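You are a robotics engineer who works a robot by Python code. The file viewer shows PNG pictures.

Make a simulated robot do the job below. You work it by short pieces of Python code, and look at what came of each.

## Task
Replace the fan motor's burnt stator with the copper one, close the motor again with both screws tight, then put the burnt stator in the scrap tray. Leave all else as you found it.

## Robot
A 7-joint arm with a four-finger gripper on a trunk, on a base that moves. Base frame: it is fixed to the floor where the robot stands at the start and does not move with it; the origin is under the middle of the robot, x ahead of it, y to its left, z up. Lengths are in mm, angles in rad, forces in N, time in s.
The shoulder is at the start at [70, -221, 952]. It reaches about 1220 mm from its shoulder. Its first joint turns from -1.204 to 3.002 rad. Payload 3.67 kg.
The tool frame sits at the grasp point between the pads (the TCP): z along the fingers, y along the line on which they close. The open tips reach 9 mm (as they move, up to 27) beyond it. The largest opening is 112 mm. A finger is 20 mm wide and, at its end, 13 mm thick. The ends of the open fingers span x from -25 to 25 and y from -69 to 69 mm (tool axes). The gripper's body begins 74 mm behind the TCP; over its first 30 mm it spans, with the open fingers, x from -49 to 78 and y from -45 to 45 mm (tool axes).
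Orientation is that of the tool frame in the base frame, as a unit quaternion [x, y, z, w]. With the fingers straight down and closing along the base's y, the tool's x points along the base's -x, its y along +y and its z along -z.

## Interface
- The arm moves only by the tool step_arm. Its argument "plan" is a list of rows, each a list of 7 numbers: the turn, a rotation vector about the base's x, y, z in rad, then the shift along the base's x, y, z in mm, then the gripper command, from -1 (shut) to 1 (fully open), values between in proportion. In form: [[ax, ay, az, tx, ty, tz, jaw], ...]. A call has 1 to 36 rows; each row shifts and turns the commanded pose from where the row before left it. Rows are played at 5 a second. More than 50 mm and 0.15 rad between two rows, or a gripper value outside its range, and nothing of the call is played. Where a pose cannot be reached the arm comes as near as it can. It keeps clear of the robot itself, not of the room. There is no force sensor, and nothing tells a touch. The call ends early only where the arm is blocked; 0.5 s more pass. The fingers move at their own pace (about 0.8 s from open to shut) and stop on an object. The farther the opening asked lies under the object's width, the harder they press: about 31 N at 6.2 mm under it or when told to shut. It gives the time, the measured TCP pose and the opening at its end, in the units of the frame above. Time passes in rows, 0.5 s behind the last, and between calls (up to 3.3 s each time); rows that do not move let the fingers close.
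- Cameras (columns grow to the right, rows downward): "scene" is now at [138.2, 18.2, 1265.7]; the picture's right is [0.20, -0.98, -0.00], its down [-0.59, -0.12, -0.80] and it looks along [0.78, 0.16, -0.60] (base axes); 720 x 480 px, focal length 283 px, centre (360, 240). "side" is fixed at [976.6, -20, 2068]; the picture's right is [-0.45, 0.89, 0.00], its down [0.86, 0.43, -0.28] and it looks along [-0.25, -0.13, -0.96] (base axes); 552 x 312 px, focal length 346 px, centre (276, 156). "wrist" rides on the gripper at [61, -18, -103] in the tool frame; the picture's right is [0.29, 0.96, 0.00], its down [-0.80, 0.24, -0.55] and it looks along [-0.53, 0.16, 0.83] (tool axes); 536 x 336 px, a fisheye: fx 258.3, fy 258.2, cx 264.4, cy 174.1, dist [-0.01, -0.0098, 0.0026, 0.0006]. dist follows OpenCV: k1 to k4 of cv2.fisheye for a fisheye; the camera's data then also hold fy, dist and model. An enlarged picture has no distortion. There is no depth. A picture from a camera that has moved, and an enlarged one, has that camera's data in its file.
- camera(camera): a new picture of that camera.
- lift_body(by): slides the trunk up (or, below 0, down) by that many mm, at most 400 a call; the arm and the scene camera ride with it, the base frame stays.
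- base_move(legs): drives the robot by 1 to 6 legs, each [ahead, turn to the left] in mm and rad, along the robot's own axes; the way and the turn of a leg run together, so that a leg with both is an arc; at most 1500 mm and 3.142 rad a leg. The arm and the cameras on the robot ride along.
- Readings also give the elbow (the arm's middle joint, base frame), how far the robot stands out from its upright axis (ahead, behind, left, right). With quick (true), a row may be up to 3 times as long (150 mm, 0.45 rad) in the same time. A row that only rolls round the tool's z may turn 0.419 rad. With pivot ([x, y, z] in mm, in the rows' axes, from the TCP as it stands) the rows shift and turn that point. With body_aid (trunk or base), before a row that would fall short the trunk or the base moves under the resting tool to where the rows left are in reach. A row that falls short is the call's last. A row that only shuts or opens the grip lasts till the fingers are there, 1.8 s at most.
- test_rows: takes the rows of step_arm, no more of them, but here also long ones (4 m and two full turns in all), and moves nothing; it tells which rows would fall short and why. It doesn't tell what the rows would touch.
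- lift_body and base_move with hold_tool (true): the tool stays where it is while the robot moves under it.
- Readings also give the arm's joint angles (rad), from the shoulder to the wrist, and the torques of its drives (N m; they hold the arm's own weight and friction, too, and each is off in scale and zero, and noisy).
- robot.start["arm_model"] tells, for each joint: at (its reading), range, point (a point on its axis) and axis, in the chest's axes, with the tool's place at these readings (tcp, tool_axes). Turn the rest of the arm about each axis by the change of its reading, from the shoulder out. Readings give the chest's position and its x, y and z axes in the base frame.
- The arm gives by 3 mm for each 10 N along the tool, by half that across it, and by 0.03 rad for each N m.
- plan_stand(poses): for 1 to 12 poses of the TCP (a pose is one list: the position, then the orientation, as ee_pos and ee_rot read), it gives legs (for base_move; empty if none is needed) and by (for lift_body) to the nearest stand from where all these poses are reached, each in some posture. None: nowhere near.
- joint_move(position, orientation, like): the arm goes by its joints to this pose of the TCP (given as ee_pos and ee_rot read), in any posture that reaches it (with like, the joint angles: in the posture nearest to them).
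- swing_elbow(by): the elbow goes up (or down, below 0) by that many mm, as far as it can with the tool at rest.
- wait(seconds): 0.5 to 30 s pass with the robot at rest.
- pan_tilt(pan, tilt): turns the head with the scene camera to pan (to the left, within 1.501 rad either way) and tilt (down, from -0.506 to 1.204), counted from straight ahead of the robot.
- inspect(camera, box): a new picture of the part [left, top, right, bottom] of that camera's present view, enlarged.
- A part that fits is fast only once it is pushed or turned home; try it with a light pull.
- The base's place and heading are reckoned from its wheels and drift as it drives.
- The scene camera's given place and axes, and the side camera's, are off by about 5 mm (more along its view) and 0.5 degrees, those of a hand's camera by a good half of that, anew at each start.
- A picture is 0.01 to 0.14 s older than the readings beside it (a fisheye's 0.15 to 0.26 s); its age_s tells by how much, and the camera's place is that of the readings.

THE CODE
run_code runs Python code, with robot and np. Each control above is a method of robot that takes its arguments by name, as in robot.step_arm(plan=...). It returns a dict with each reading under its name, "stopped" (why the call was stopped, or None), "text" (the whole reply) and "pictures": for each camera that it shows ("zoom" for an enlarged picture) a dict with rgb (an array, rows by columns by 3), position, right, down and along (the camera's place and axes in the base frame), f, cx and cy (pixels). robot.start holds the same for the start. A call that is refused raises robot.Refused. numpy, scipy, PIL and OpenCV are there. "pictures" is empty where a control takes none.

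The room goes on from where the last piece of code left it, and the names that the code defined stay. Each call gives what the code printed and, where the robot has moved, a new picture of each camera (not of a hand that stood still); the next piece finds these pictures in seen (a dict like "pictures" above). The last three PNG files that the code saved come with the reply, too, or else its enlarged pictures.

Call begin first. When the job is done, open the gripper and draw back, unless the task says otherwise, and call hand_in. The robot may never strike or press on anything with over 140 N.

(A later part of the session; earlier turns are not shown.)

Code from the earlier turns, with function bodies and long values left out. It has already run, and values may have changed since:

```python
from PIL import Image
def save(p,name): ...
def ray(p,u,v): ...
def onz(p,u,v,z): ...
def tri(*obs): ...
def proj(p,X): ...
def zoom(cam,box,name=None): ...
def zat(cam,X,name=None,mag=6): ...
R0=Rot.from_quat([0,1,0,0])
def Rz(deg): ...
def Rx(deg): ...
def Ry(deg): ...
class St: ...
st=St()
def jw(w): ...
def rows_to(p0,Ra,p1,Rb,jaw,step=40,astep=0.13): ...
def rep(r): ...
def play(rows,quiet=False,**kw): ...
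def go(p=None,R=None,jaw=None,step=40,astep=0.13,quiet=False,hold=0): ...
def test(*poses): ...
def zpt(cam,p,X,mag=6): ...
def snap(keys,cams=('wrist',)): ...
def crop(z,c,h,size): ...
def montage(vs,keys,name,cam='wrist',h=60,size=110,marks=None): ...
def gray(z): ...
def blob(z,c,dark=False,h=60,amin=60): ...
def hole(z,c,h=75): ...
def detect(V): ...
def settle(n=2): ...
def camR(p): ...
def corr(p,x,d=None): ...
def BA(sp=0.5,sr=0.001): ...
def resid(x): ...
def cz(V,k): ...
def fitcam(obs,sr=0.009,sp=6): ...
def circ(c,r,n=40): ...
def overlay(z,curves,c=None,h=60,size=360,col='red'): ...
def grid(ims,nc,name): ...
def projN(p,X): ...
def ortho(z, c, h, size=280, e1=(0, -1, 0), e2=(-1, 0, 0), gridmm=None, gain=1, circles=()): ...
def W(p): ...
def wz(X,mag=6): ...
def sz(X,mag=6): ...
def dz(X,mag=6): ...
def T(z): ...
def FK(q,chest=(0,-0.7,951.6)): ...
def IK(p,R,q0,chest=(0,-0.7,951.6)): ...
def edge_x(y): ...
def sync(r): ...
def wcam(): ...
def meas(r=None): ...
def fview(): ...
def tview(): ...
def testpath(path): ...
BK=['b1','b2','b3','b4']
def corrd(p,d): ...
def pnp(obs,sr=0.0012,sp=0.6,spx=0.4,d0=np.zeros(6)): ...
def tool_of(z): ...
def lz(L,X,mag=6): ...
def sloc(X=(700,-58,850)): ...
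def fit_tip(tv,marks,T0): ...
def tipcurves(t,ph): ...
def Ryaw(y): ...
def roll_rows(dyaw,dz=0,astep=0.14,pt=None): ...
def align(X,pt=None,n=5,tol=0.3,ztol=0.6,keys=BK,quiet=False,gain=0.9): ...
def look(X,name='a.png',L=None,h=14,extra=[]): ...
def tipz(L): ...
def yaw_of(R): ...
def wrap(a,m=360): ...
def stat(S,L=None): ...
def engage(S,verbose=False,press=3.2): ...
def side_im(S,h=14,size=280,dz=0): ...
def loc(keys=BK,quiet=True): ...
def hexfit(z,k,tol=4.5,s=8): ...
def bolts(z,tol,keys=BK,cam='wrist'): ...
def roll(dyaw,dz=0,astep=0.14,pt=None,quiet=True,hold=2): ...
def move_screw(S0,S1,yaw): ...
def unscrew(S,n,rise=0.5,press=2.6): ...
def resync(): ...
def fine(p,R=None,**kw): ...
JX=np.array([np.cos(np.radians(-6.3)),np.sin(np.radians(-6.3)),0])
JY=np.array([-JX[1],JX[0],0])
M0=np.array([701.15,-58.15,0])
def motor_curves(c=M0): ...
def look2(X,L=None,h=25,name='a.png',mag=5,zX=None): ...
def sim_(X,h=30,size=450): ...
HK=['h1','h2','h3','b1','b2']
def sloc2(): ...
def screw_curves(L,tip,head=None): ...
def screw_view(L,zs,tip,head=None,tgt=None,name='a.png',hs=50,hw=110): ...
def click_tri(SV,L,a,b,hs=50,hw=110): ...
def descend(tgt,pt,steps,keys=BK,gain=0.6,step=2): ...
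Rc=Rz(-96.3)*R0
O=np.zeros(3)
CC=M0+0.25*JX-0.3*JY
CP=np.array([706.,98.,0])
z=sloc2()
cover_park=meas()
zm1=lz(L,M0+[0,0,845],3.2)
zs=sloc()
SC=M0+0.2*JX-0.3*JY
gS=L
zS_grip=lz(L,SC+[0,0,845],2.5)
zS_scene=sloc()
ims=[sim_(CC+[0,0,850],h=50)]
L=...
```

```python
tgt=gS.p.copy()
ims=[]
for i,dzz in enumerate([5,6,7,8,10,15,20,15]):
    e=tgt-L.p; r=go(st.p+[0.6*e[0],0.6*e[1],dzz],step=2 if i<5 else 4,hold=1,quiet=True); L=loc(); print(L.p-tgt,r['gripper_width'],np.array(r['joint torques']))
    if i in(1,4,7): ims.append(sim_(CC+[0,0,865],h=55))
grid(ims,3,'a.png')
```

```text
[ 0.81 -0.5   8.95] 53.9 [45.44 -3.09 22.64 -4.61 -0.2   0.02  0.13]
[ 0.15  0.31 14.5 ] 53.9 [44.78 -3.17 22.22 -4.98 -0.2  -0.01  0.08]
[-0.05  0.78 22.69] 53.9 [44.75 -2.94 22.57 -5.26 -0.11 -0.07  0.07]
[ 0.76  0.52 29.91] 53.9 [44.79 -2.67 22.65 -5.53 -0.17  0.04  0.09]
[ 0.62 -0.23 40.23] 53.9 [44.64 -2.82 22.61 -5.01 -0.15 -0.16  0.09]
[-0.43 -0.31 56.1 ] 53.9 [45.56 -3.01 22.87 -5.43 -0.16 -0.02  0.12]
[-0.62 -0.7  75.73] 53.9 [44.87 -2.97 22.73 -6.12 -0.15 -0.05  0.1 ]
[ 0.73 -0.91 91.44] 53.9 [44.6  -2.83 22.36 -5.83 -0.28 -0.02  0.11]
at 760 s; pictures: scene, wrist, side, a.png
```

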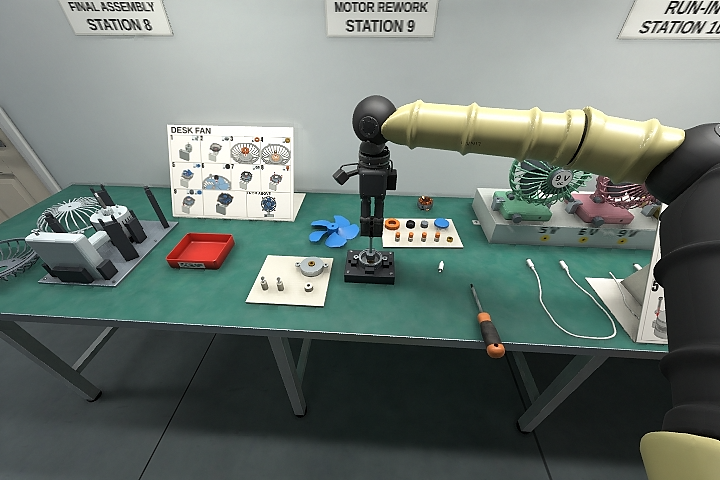

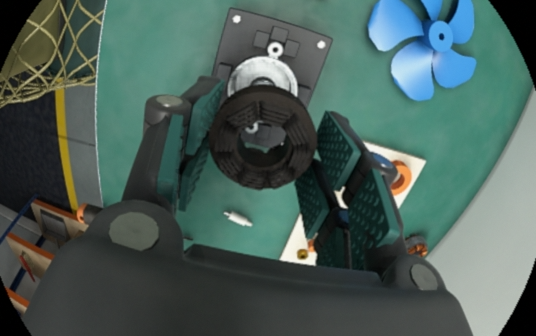

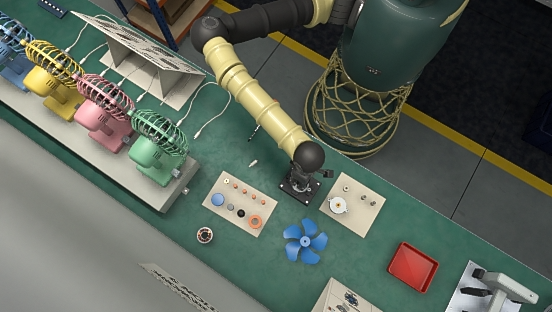

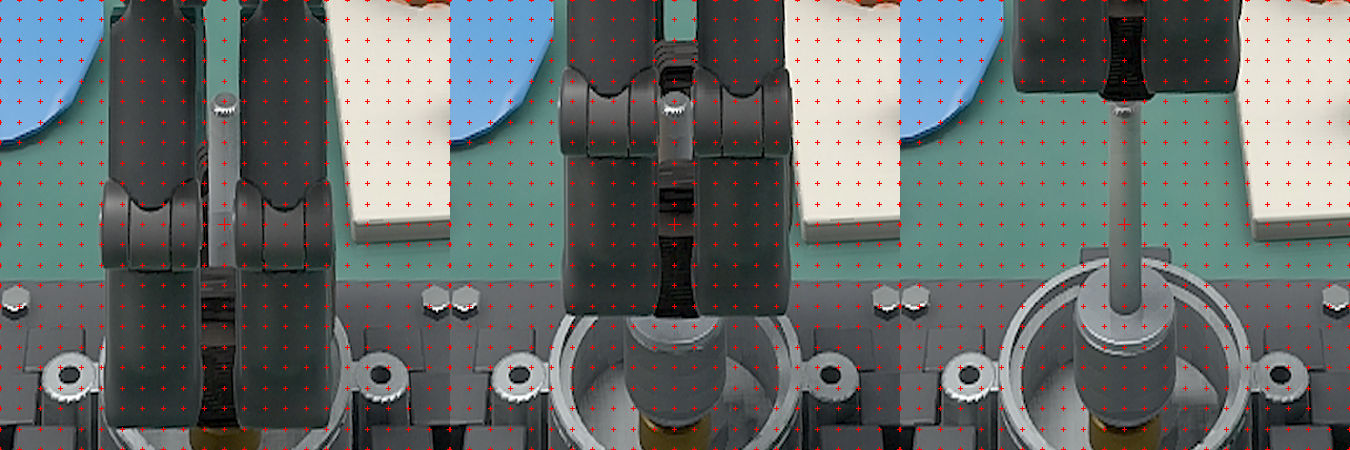

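```python
def setdown(zmin,drop=2.2,dz=1.5,n=14):
    base=np.mean([robot.wait(seconds=0.5)['joint torques'][0] for i in range(2)])
    for i in range(n):
        r=go(st.p+[0,0,-dz],quiet=True,hold=1); m=meas()[0]; print('  z %.1f'%m[2],'dtau %.1f'%(r['joint torques'][0]-base))
        if r['joint torques'][0]<base-drop or m[2]<zmin: break
    return m
go(st.p+[0,0,10],step=6,quiet=True); resync()
BP=np.array([724.,188.,0])
go(BP+[0,0,955],step=20,quiet=True); go(BP+[0,0,850],step=15,quiet=True,hold=1)
fine(BP+[0,0,838],Rc,n=2)
m=setdown(820)
save(sloc2(),'a.png')
```

```text
fine: at [724.93 186.93 838.95] err [ 0.93 -1.07  0.95] cmd-off [-0.07 -0.61  0.14] rerr [-0.04 -0.09 -0.17] w 53.9
  z 836.4 dtau 0.1
  z 835.7 dtau 0.2
  z 834.4 dtau 0.5
  z 832.6 dtau -0.4
  z 830.4 dtau 0.1
  z 829.7 dtau 0.4
  z 826.0 dtau 0.9
  z 826.0 dtau -1.7
  z 826.0 dtau -2.9
at 775 s; pictures: scene, wrist, side, a.png
```

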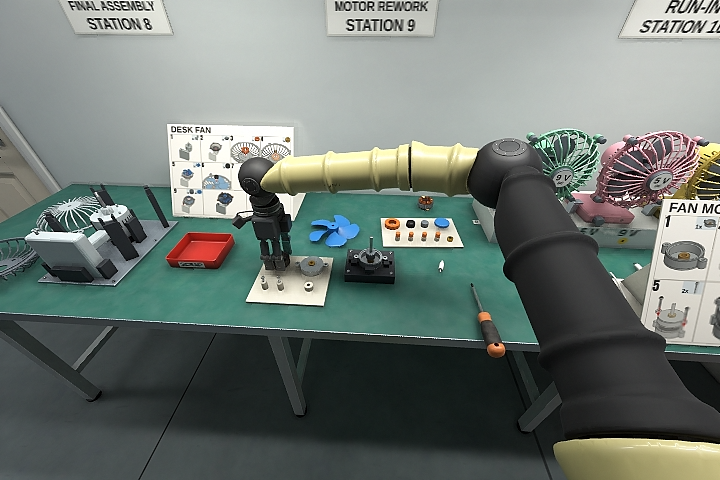

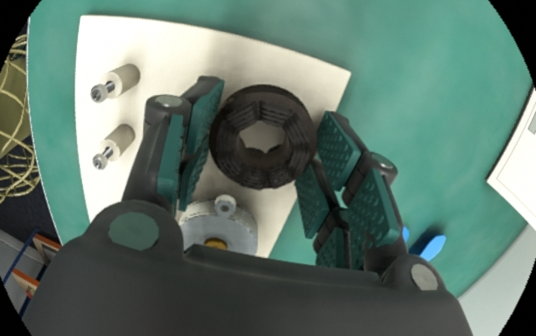

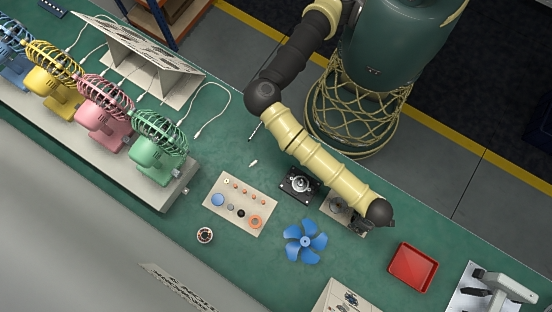

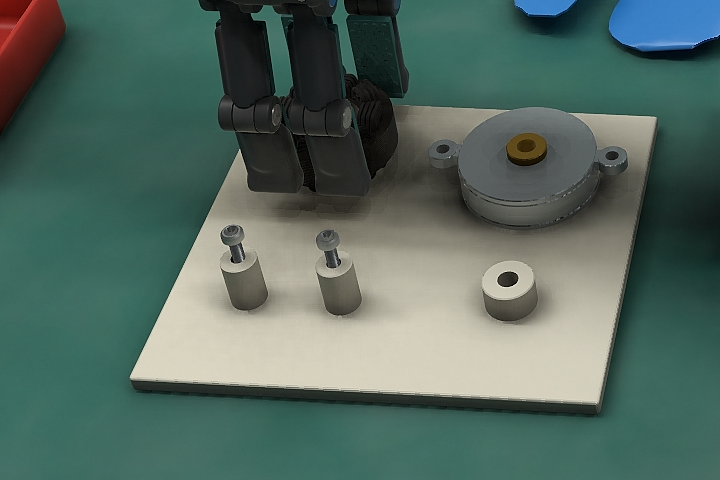

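```python
burnt_park=meas(); print(burnt_park[0])
go(jaw=jw(70),hold=3,quiet=True)
go(st.p+[0,0,45],step=10,quiet=True,hold=1); resync()
go([715,150,950],step=25,quiet=True)
zs=sloc(); za=corrd(sz([1022,-286,800],5),zs['d']); save(za,'a.png'); zb=dz([1022,-286,800],4); save(zb,'b.png')
```

```text
[724.77 188.04 825.97]
at 779 s; pictures: scene, wrist, side, a.png, b.png
```

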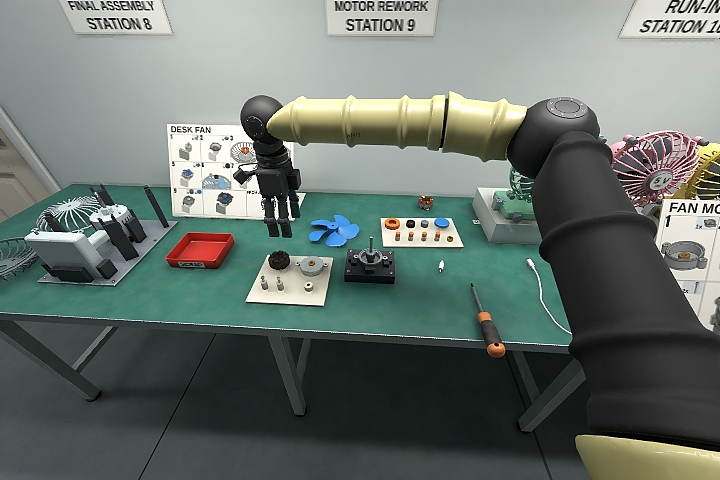

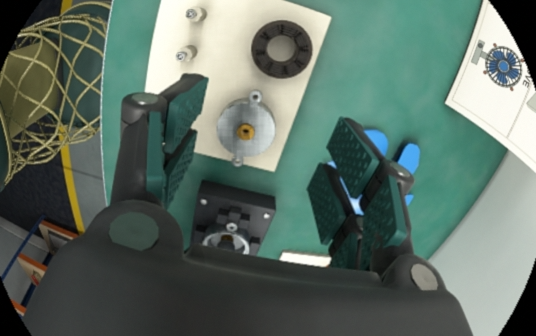

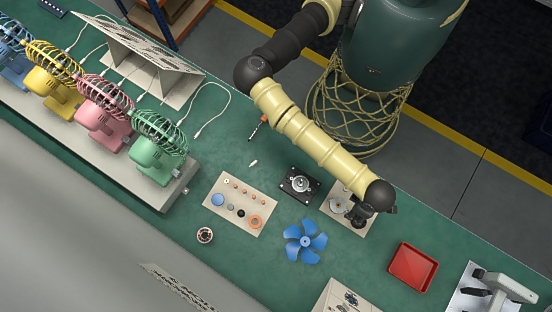

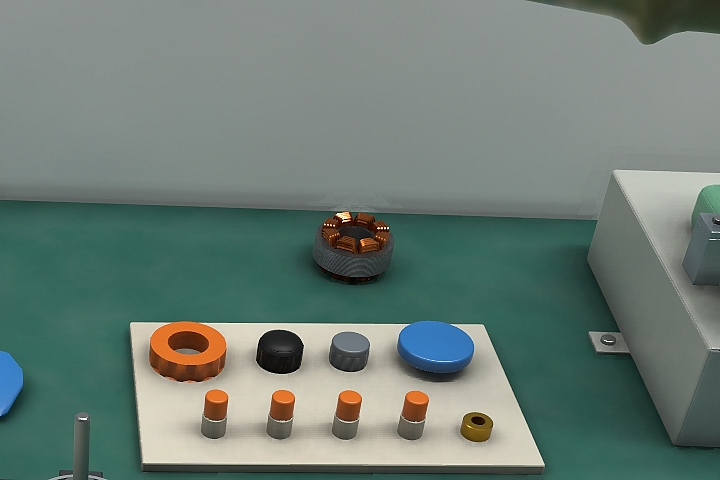

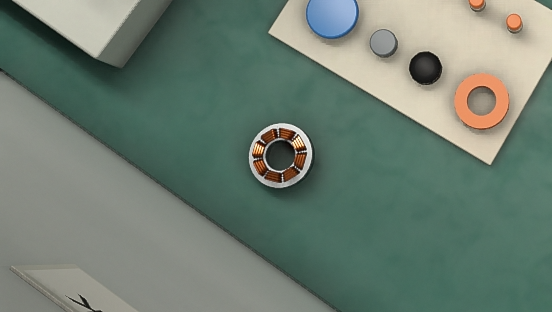

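```python
print(tri((za,355,236),(zb,280,156))); print('side on z',onz(zb,280,156,806)); print('wall',onz(zb,170,193,781),onz(za,360,213,781))
NP=onz(zb,280,156,806)*[1,1,0]
Rn=Rz(-6.3)*R0
testpath([([800,-100,960],Rz(-50)*R0),(NP+[0,0,930],Rn),(NP+[0,0,820],Rn)])
q,e=IK(NP+[0,0,820],Rn,np.array(st.last['joint angles']),(0,0,951.6+65)); print(q,e,FK(q,(0,0,951.6+65))[2][3])
```

```text
(array([1020.12, -281.74,  804.82]), array([0.1, 0.1]))
side on z [1020.1  -281.39  806.  ]
wall [1094.22 -358.48  781.  ] [1094.2 -306.2  781. ]
every row is in reach
[ 1.67  0.43  1.38  0.78  1.74  1.53 -2.69] 1.669172649766921e-05 [ 555.49 -406.43 1056.98]
at 779 s; pictures: scene, wrist, side
```

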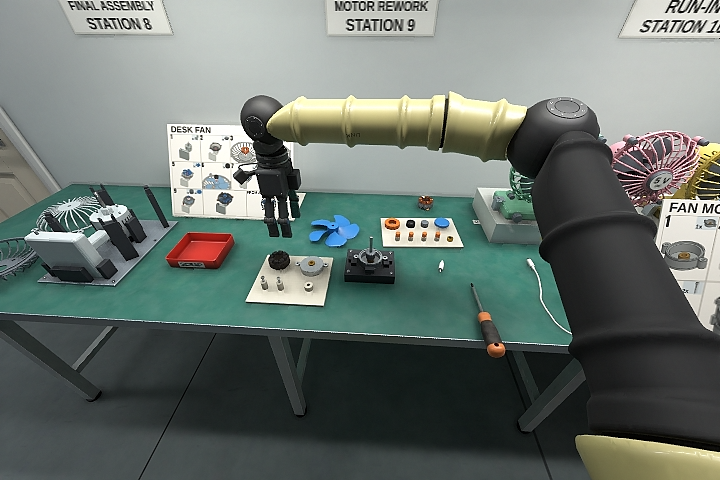

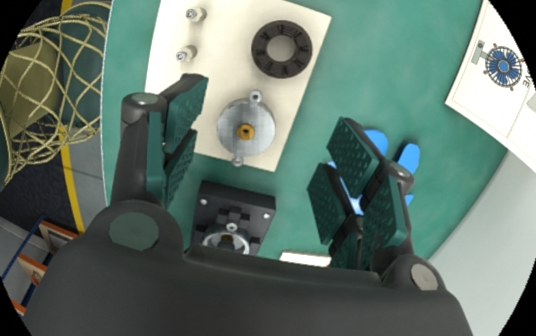

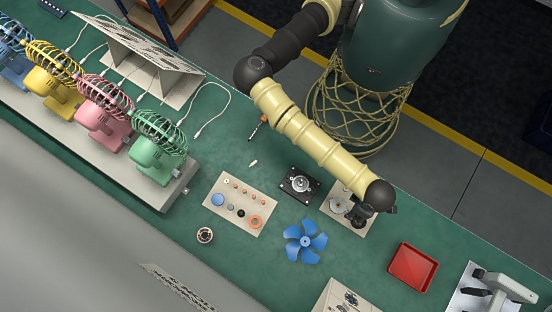

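```python
go([800,-100,965],Rz(-50)*R0,step=30,quiet=True)
r=go([950,-260,940],Rn,step=25); print(r['elbow'])
r=go([1008,-281,890],Rn,step=15,hold=3); print(r['elbow'])
zn=wz(NP+[0,0,806],3.5)
ortho(zn,NP+[0,0,806],45,size=810,e1=-JY,e2=-JX,gridmm=5,circles=[28,13],gain=1.3).save('a.png')
save(dz([1060,-286,1040],3),'b.png')
```

```text
t 783.3 pos [ 948.4 -260.6  940.4] err [-1.6 -0.6  0.4] rerr(deg) [ 0.34 -0.02  0.11] w 69.4 stop None
   q [ 1.78  0.57  1.48  1.1   1.72  1.67 -2.5 ] tau [52.25 -3.81 18.91 -2.91 -0.16  0.03  0.09]
[516.5, -473.0, 1109.3]
t 785.3 pos [1007.  -280.6  889. ] err [-1.   0.4 -1. ] rerr(deg) [ 0.34 -0.13  0.11] w 69.4 stop None
   q [ 1.71  0.46  1.47  0.84  1.69  1.62 -2.66] tau [56.3  -2.05 15.61 -2.53 -0.32 -0.1   0.09]
[545.0, -421.0, 1079.1]
at 785 s; pictures: scene, wrist, side, a.png, b.png
```

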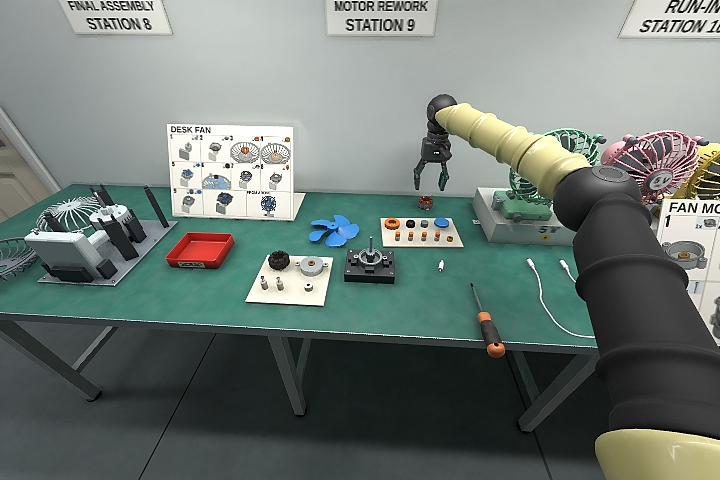

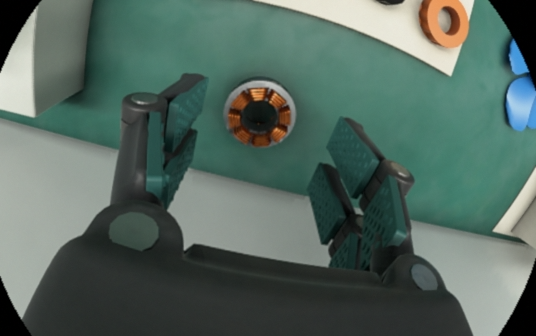

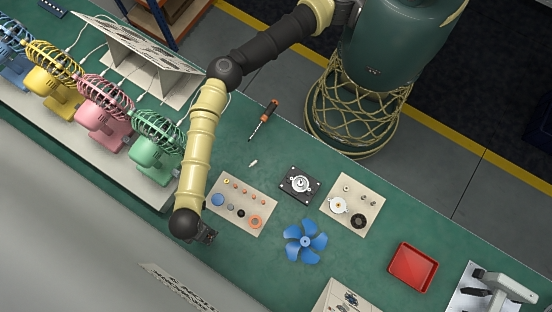

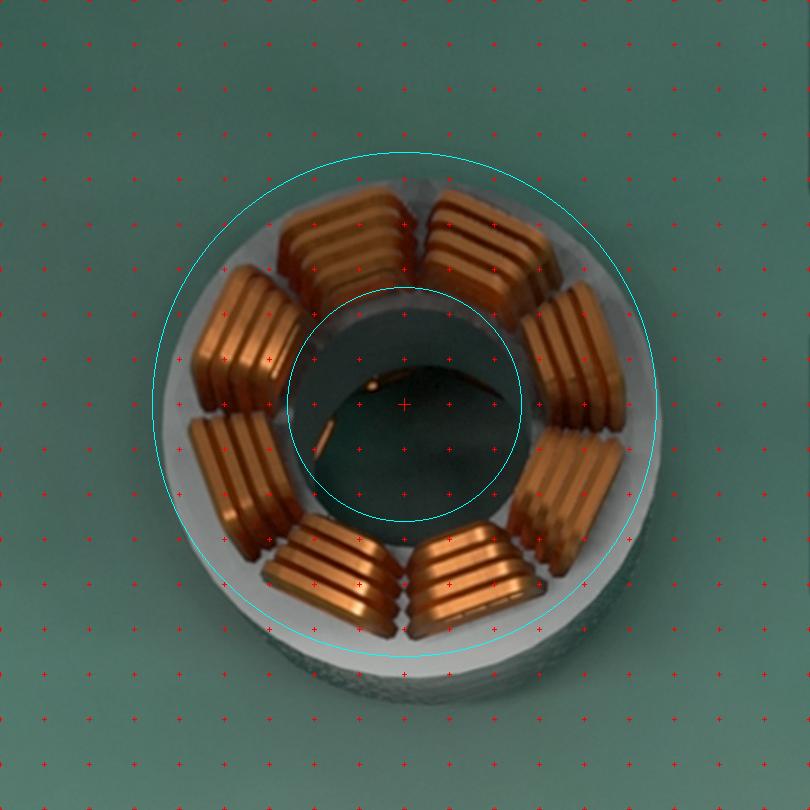

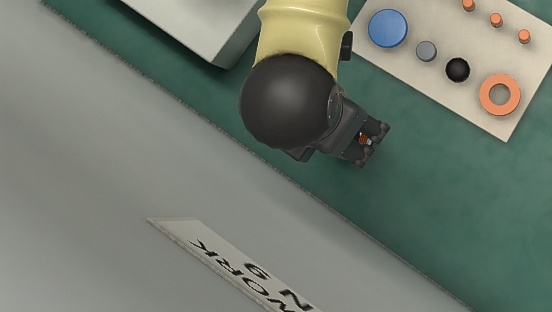

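```python
NP=np.array([1017.5,-281.9,0]); Rn=Rz(-31.3)*R0
go(NP+[0,0,860],Rn,step=10,jaw=jw(74),quiet=True,hold=1); fine(NP+[0,0,858],Rn,n=2)
go(st.p+[0,0,-30],step=8,quiet=True,hold=1); fine(NP+[0,0,826],Rn,n=2)
zn=T(wz(NP+[0,0,806],2.6))
m=meas()[0]
ortho(zn,[0,0,m[2]-805.5],45,size=810,e1=(0,1,0),e2=(-1,0,0),gridmm=5,circles=[27.7,13],gain=1.3).save('a.png')
```

```text
fine: at [1017.05 -282.12  857.7 ] err [-0.45 -0.22 -0.3 ] cmd-off [ 1.1   1.04 -0.6 ] rerr [-0.11  0.08 -0.35] w 73.6
fine: at [1017.   -281.67  826.61] err [-0.5   0.23  0.61] cmd-off [-1.4  -0.21  1.77] rerr [-0.1   0.15  0.1 ] w 73.6
at 791 s; pictures: scene, wrist, side, a.png
```

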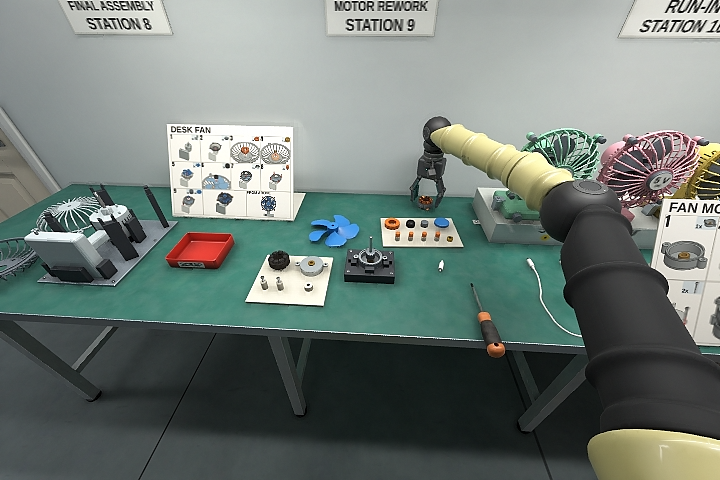

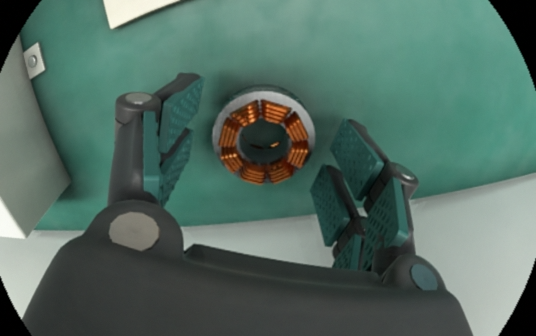

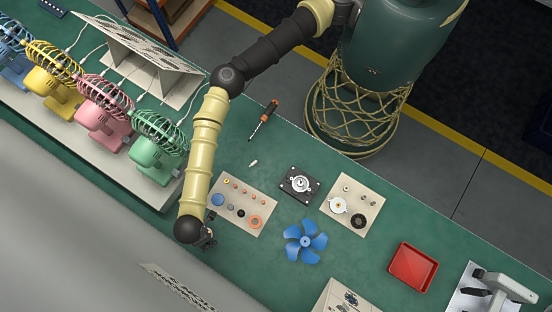

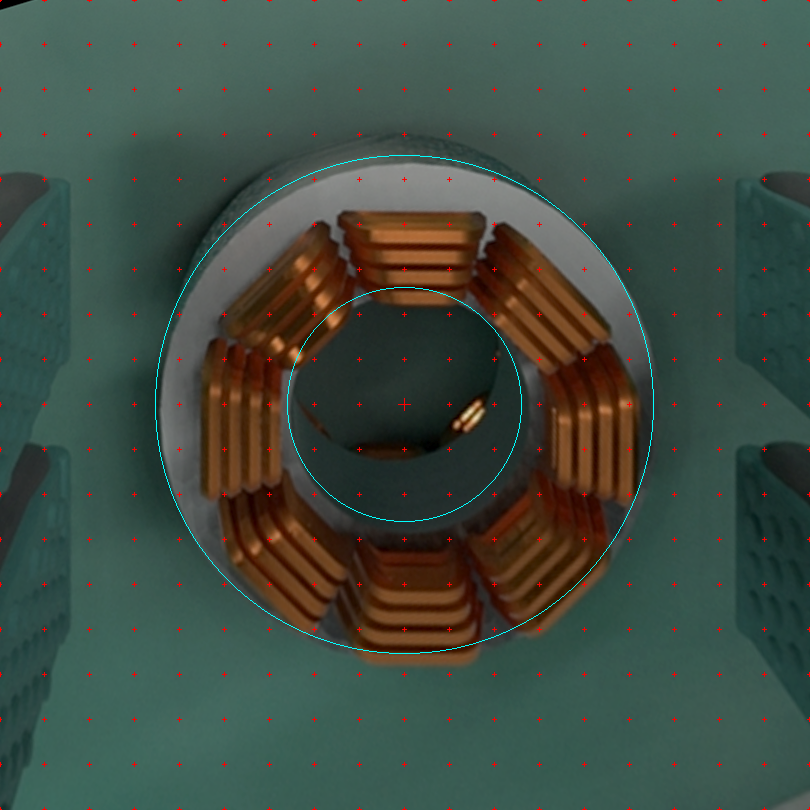

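```python
go(st.p+[0,0,-6.5],step=3,quiet=True,hold=1); fine(NP+Rn.apply([-0.3,0.2,0])+[0,0,819.7],Rn,n=2)
r=go(jaw=jw(59),hold=1,quiet=True); r=go(jaw=jw(47),hold=3); print(meas()[0])
r=go(st.p+[0,0,8],step=2,hold=2)
zn=T(zoom('wrist',[161,40,367,246])); zo=T(zS_grip)
ims=[ortho(z,[0,0,14.3],35,size=630,e1=(0,1,0),e2=(-1,0,0),gridmm=5,circles=[27.5,13],gain=g) for z,g in ((zo,2.2),(zn,1.4))]
grid(ims,2,'a.png')
```

```text
fine: at [1017.33 -282.02  820.39] err [-0.53 -0.14  0.69] cmd-off [ 0.22 -0.68 -0.13] rerr [-0.01  0.15  0.04] w 73.6
t 794.7 pos [1018.  -282.3  820.1] err [ 0.4  -0.35  0.06] rerr(deg) [ 0.2  -0.06  0.11] w 54.4 stop None
   q [ 1.65  0.45  1.44  0.8   1.69  1.55 -2.25] tau [55.11 -1.24 14.47 -2.77 -0.17  0.52  0.06]
[1017.94 -281.96  820.7 ]
t 796.2 pos [1016.5 -281.8  830.1] err [-1.1   0.15  2.06] rerr(deg) [0.13 0.08 0.07] w 54.4 stop None
   q [ 1.66  0.44  1.44  0.8   1.69  1.56 -2.25] tau [59.82 -1.72 16.51 -2.62 -0.22 -0.09  0.15]
at 796 s; pictures: scene, wrist, side, a.png
```

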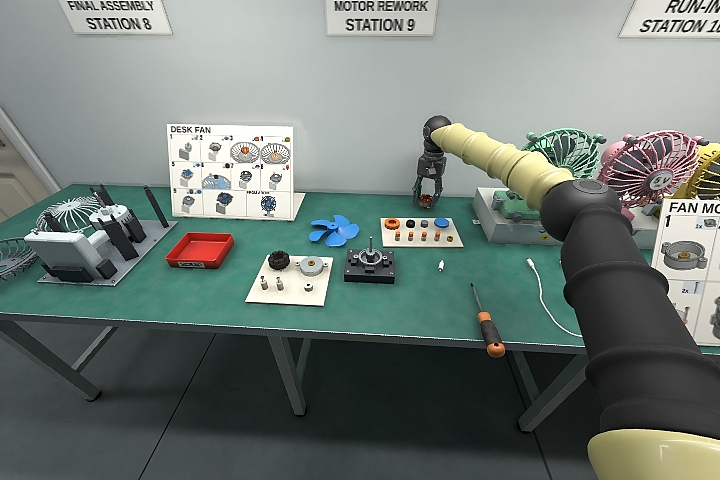

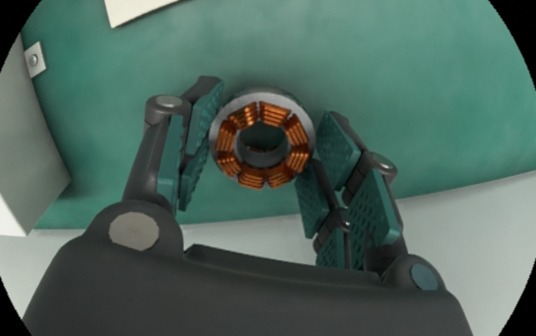

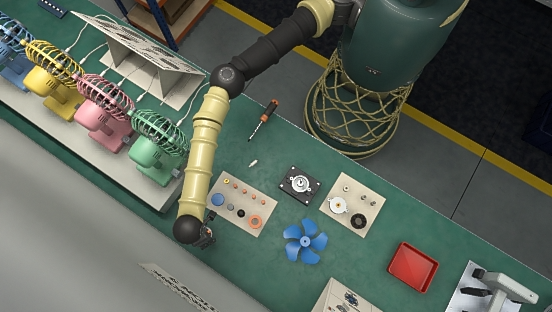

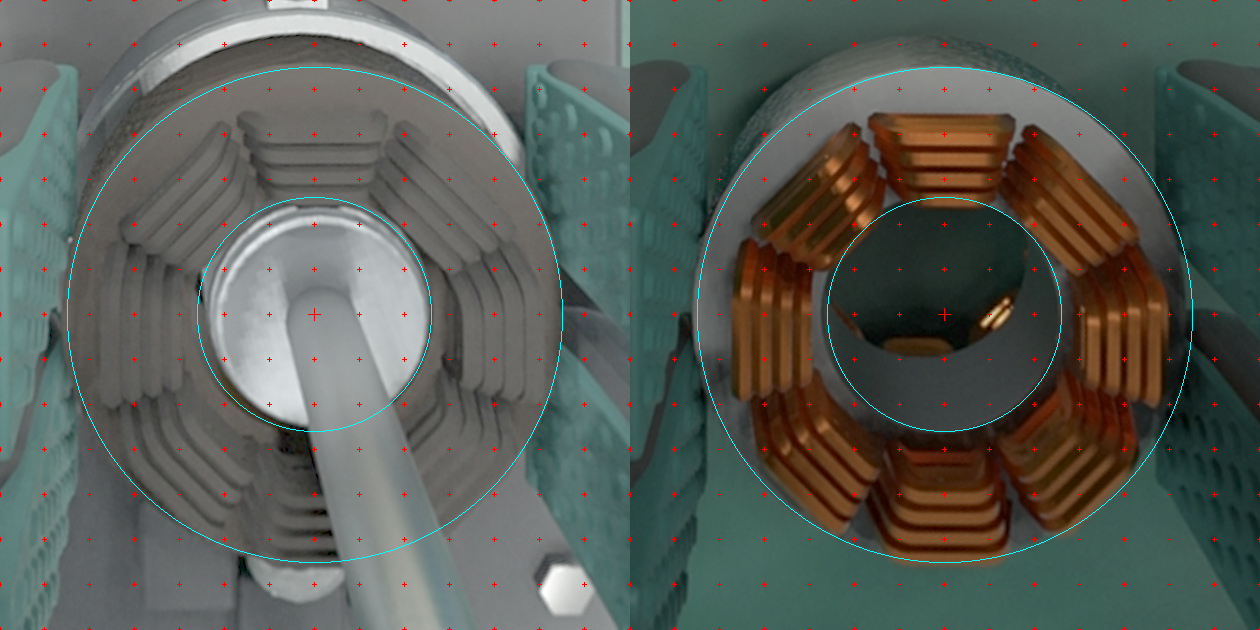

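```python
go([1008,-281,890],step=8,quiet=True); resync()
go([950,-250,955],step=15,quiet=True)
go(SC+[0,0,958],Rc,step=20,quiet=True,hold=2)
L=align(gS.p+[0,0,92],pt=O,n=2,tol=0.7,ztol=2,gain=0.8)
save(lz(L,SC+[0,0,900],2.5),'b.png')
L=descend(gS.p,O,[20,20,15,8],gain=0.6,step=5)
ims=[sim_(CC+[0,0,850],h=50,size=536),Image.fromarray(lz(L,SC+[0,0,860],3)['rgb']).point(lambda v:int(255*(v/255)**0.7))]; grid(ims,2,'a.png')
```

```text
align 0 [-2.77 -1.74 -9.22] ['b1', 'b2'] tilt [ 0.21 -0.05]
  align 1 [-0.63  0.59 -1.52] ['b1', 'b2'] tilt [ 0.26 -0.16]
  align 2 [ 0.51 -0.09  0.03] ['b1', 'b2'] tilt [ 0.31 -0.  ]
 cmd -20 moved -19.6 pt-tgt [ 0.61 -1.92 72.33] n 2 w 54.4 tau [44.8  -2.89 22.56 -5.52]
 cmd -20 moved -20.0 pt-tgt [ 0.64 -0.21 52.37] n 2 w 54.4 tau [44.47 -2.62 22.36 -5.02]
 cmd -15 moved -15.9 pt-tgt [ 0.65 -0.16 36.51] n 2 w 54.4 tau [45.39 -2.5  22.92 -4.77]
 cmd -8 moved -7.6 pt-tgt [-0.03 -0.93 28.9 ] n 2 w 54.4 tau [45.27 -2.94 22.55 -4.65]
at 810 s; pictures: scene, wrist, side, b.png, a.png
```

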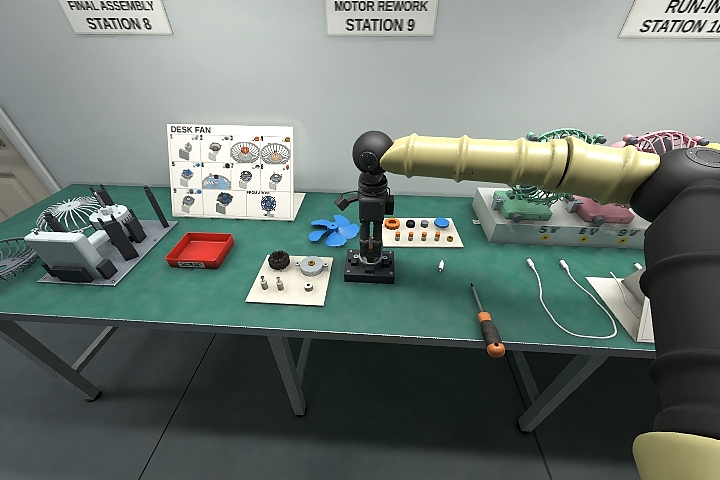

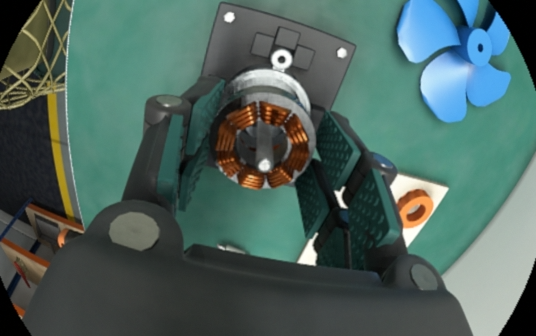

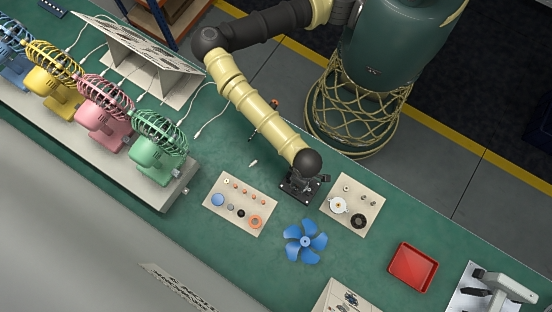

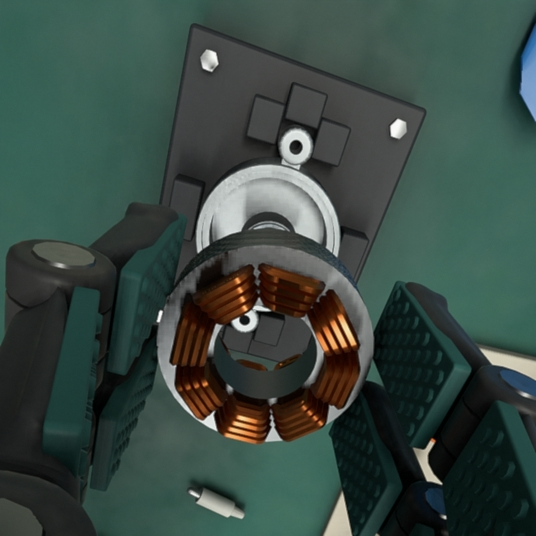

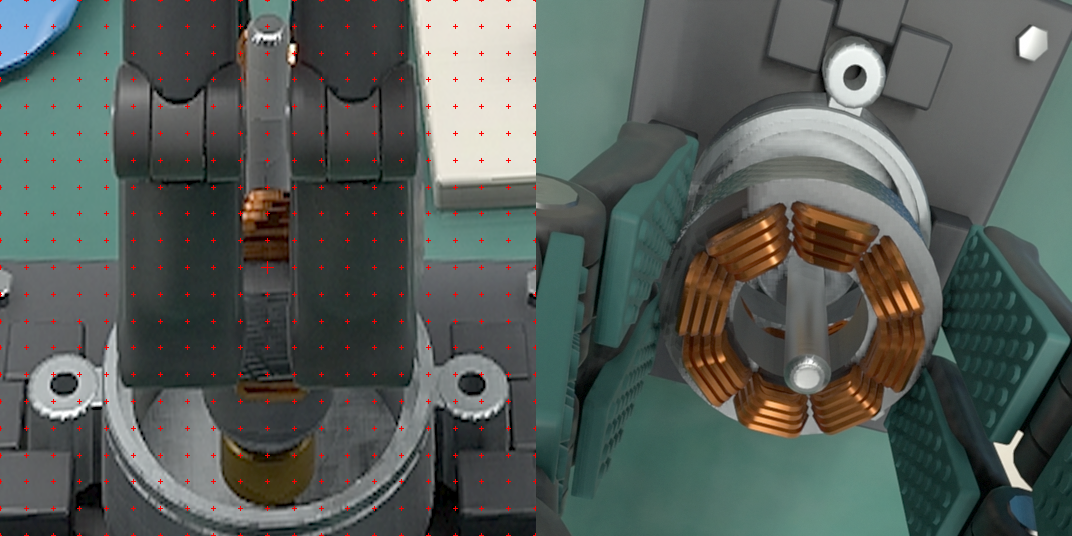

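```python
def guarded(tgt,pt,zend,taumin,dz=2.0,keys=BK,gain=0.5,n=20):
    L=loc(keys)
    for i in range(n):
        c=L.p+L.R.apply(pt); e=np.array(tgt)-c
        if c[2]<=zend+0.3: break
        d_=min(dz,max(0.8,c[2]-zend))
        r=go(st.p+[gain*e[0],gain*e[1],-d_],step=1.5,hold=1,quiet=True); L=loc(keys)
        print(' pt-tgt',L.p+L.R.apply(pt)-tgt,'n',L.n,'w',r['gripper_width'],'tau',np.array(r['joint torques']))
        if r['joint torques'][0]<taumin: print(' touch'); break
    return L
L=guarded(gS.p,O,gS.p[2]+8,43.0,dz=2.5)
ims=[sim_(CC+[0,0,850],h=50,size=536),Image.fromarray(lz(L,SC+[0,0,850],3)['rgb']).point(lambda v:int(255*(v/255)**0.7))]; grid(ims,2,'a.png')
```

```text
pt-tgt [-0.29 -0.43 26.57] n 3 w 54.4 tau [44.95 -2.86 22.85 -4.98 -0.14  0.    0.06]
 pt-tgt [-0.81  1.12 24.03] n 3 w 54.4 tau [44.59 -2.68 22.71 -4.64 -0.26 -0.14  0.1 ]
 pt-tgt [-1.27  0.5  23.42] n 3 w 54.4 tau [44.68 -2.46 22.58 -4.99 -0.29 -0.15  0.11]
 pt-tgt [-0.25 -0.37 20.06] n 3 w 54.4 tau [45.01 -2.49 22.67 -4.48 -0.24 -0.07  0.11]
 pt-tgt [ 0.11  0.4  18.4 ] n 3 w 54.4 tau [44.85 -2.36 22.89 -4.43 -0.26 -0.13  0.06]
 pt-tgt [ 1.1   0.45 14.99] n 3 w 54.4 tau [45.21 -2.75 22.78 -4.07 -0.19 -0.11  0.15]
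 pt-tgt [-0.19  0.2  12.56] n 3 w 54.4 tau [45.01 -2.44 22.85 -4.81 -0.21 -0.07  0.03]
 pt-tgt [0.19 0.61 9.32] n 3 w 54.4 tau [45.28 -2.34 22.86 -4.21 -0.27 -0.19  0.1 ]
 pt-tgt [0.42 0.33 9.43] n 3 w 54.4 tau [44.58 -2.22 22.85 -4.13 -0.24  0.01  0.06]
 pt-tgt [ 0.   -0.21  7.95] n 3 w 54.4 tau [44.89 -2.86 22.89 -4.32 -0.29 -0.13  0.09]
at 817 s; pictures: scene, wrist, side, a.png
```

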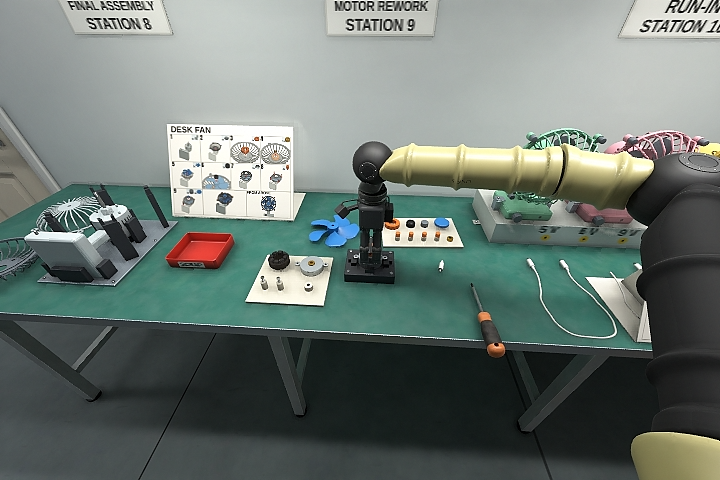

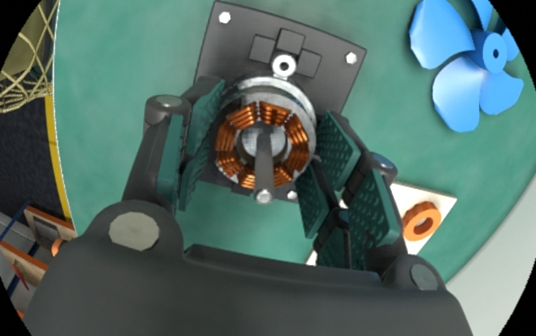

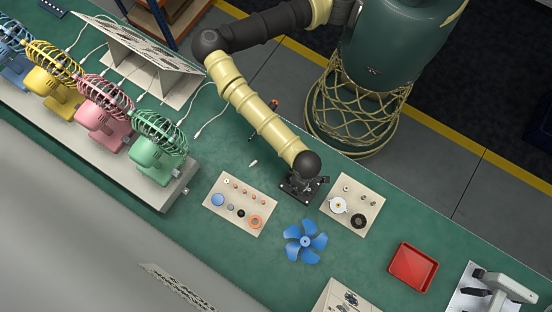

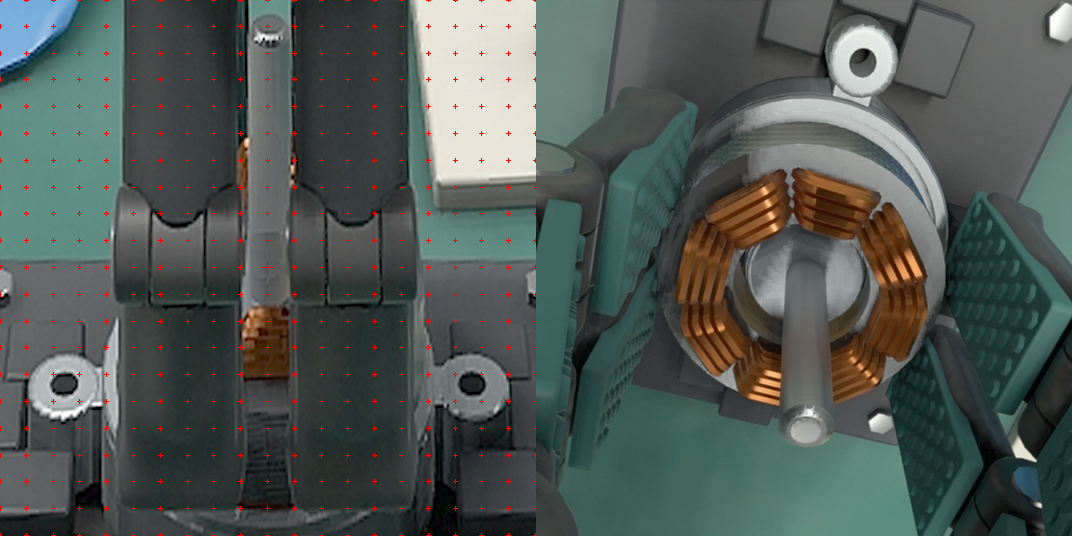

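```python
L=guarded(gS.p,O,gS.p[2]-1.5,41.5,dz=1.5,n=12)
ims=[sim_(CC+[0,0,850],h=50,size=536),Image.fromarray(lz(L,SC+[0,0,850],3)['rgb']).point(lambda v:int(255*(v/255)**0.7))]; grid(ims,2,'a.png')
```

```text
pt-tgt [-0.37 -0.46  4.94] n 3 w 54.4 tau [43.96 -2.22 22.03 -3.93  0.02  0.33  0.15]
 pt-tgt [0.77 0.23 4.12] n 3 w 54.4 tau [44.81 -1.97 23.03 -4.25 -0.32 -0.01  0.08]
 pt-tgt [0.21 0.19 2.82] n 3 w 54.4 tau [43.77 -2.12 21.54 -4.36 -0.23  0.17  0.09]
 pt-tgt [0.05 0.07 2.77] n 3 w 54.4 tau [41.53 -2.49 20.1  -3.6   0.07  0.63  0.07]
 pt-tgt [-0.43  0.04  1.96] n 3 w 54.4 tau [41.08 -2.7  19.08 -2.61  0.3   0.56  0.11]
 touch
at 821 s; pictures: scene, wrist, side, a.png
```

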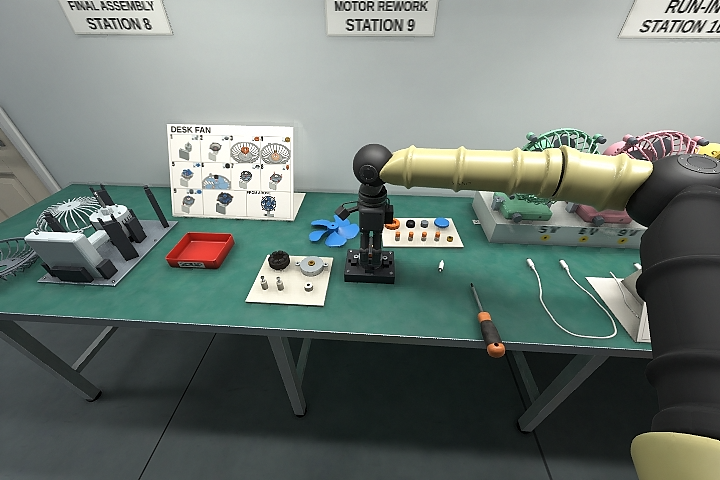

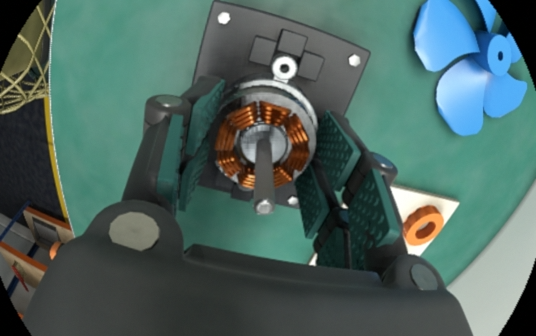

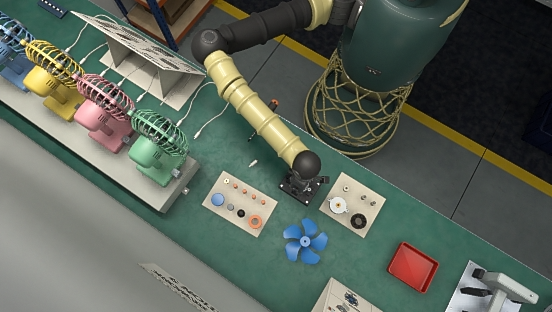

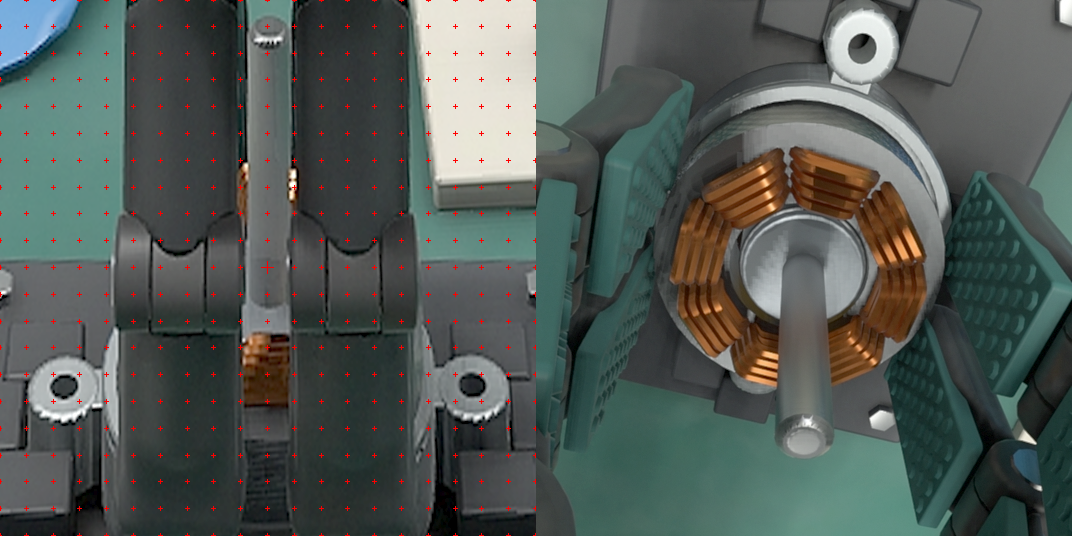

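```python
go(st.p+[0,0,2],quiet=True)
go(jaw=jw(58),hold=2,quiet=True); go(jaw=jw(72),hold=2,quiet=True)
go(st.p+[0,0,78],step=12,quiet=True,hold=2); resync()
go([720,-58,945],quiet=True,hold=2)
zs2=sloc()
zs_old=zS_scene
L=loc(); zm2=lz(L,M0+[0,0,845],3.2)
ortho(zs2,M0+[0,0,850],50,size=900,e1=-JY,e2=(0,0,-1),gridmm=5,gain=1.8).save('c.png')
ims=[ortho(z,SC+[0,0,844.5],36,size=648,e1=-JY,e2=-JX,gridmm=5,circles=[27.6,13],gain=g) for z,g in ((zm1,2.2),(zm2,1.3))]; grid(ims,2,'a.png')
```

```text
at 826 s; pictures: scene, wrist, side, c.png, a.png
```

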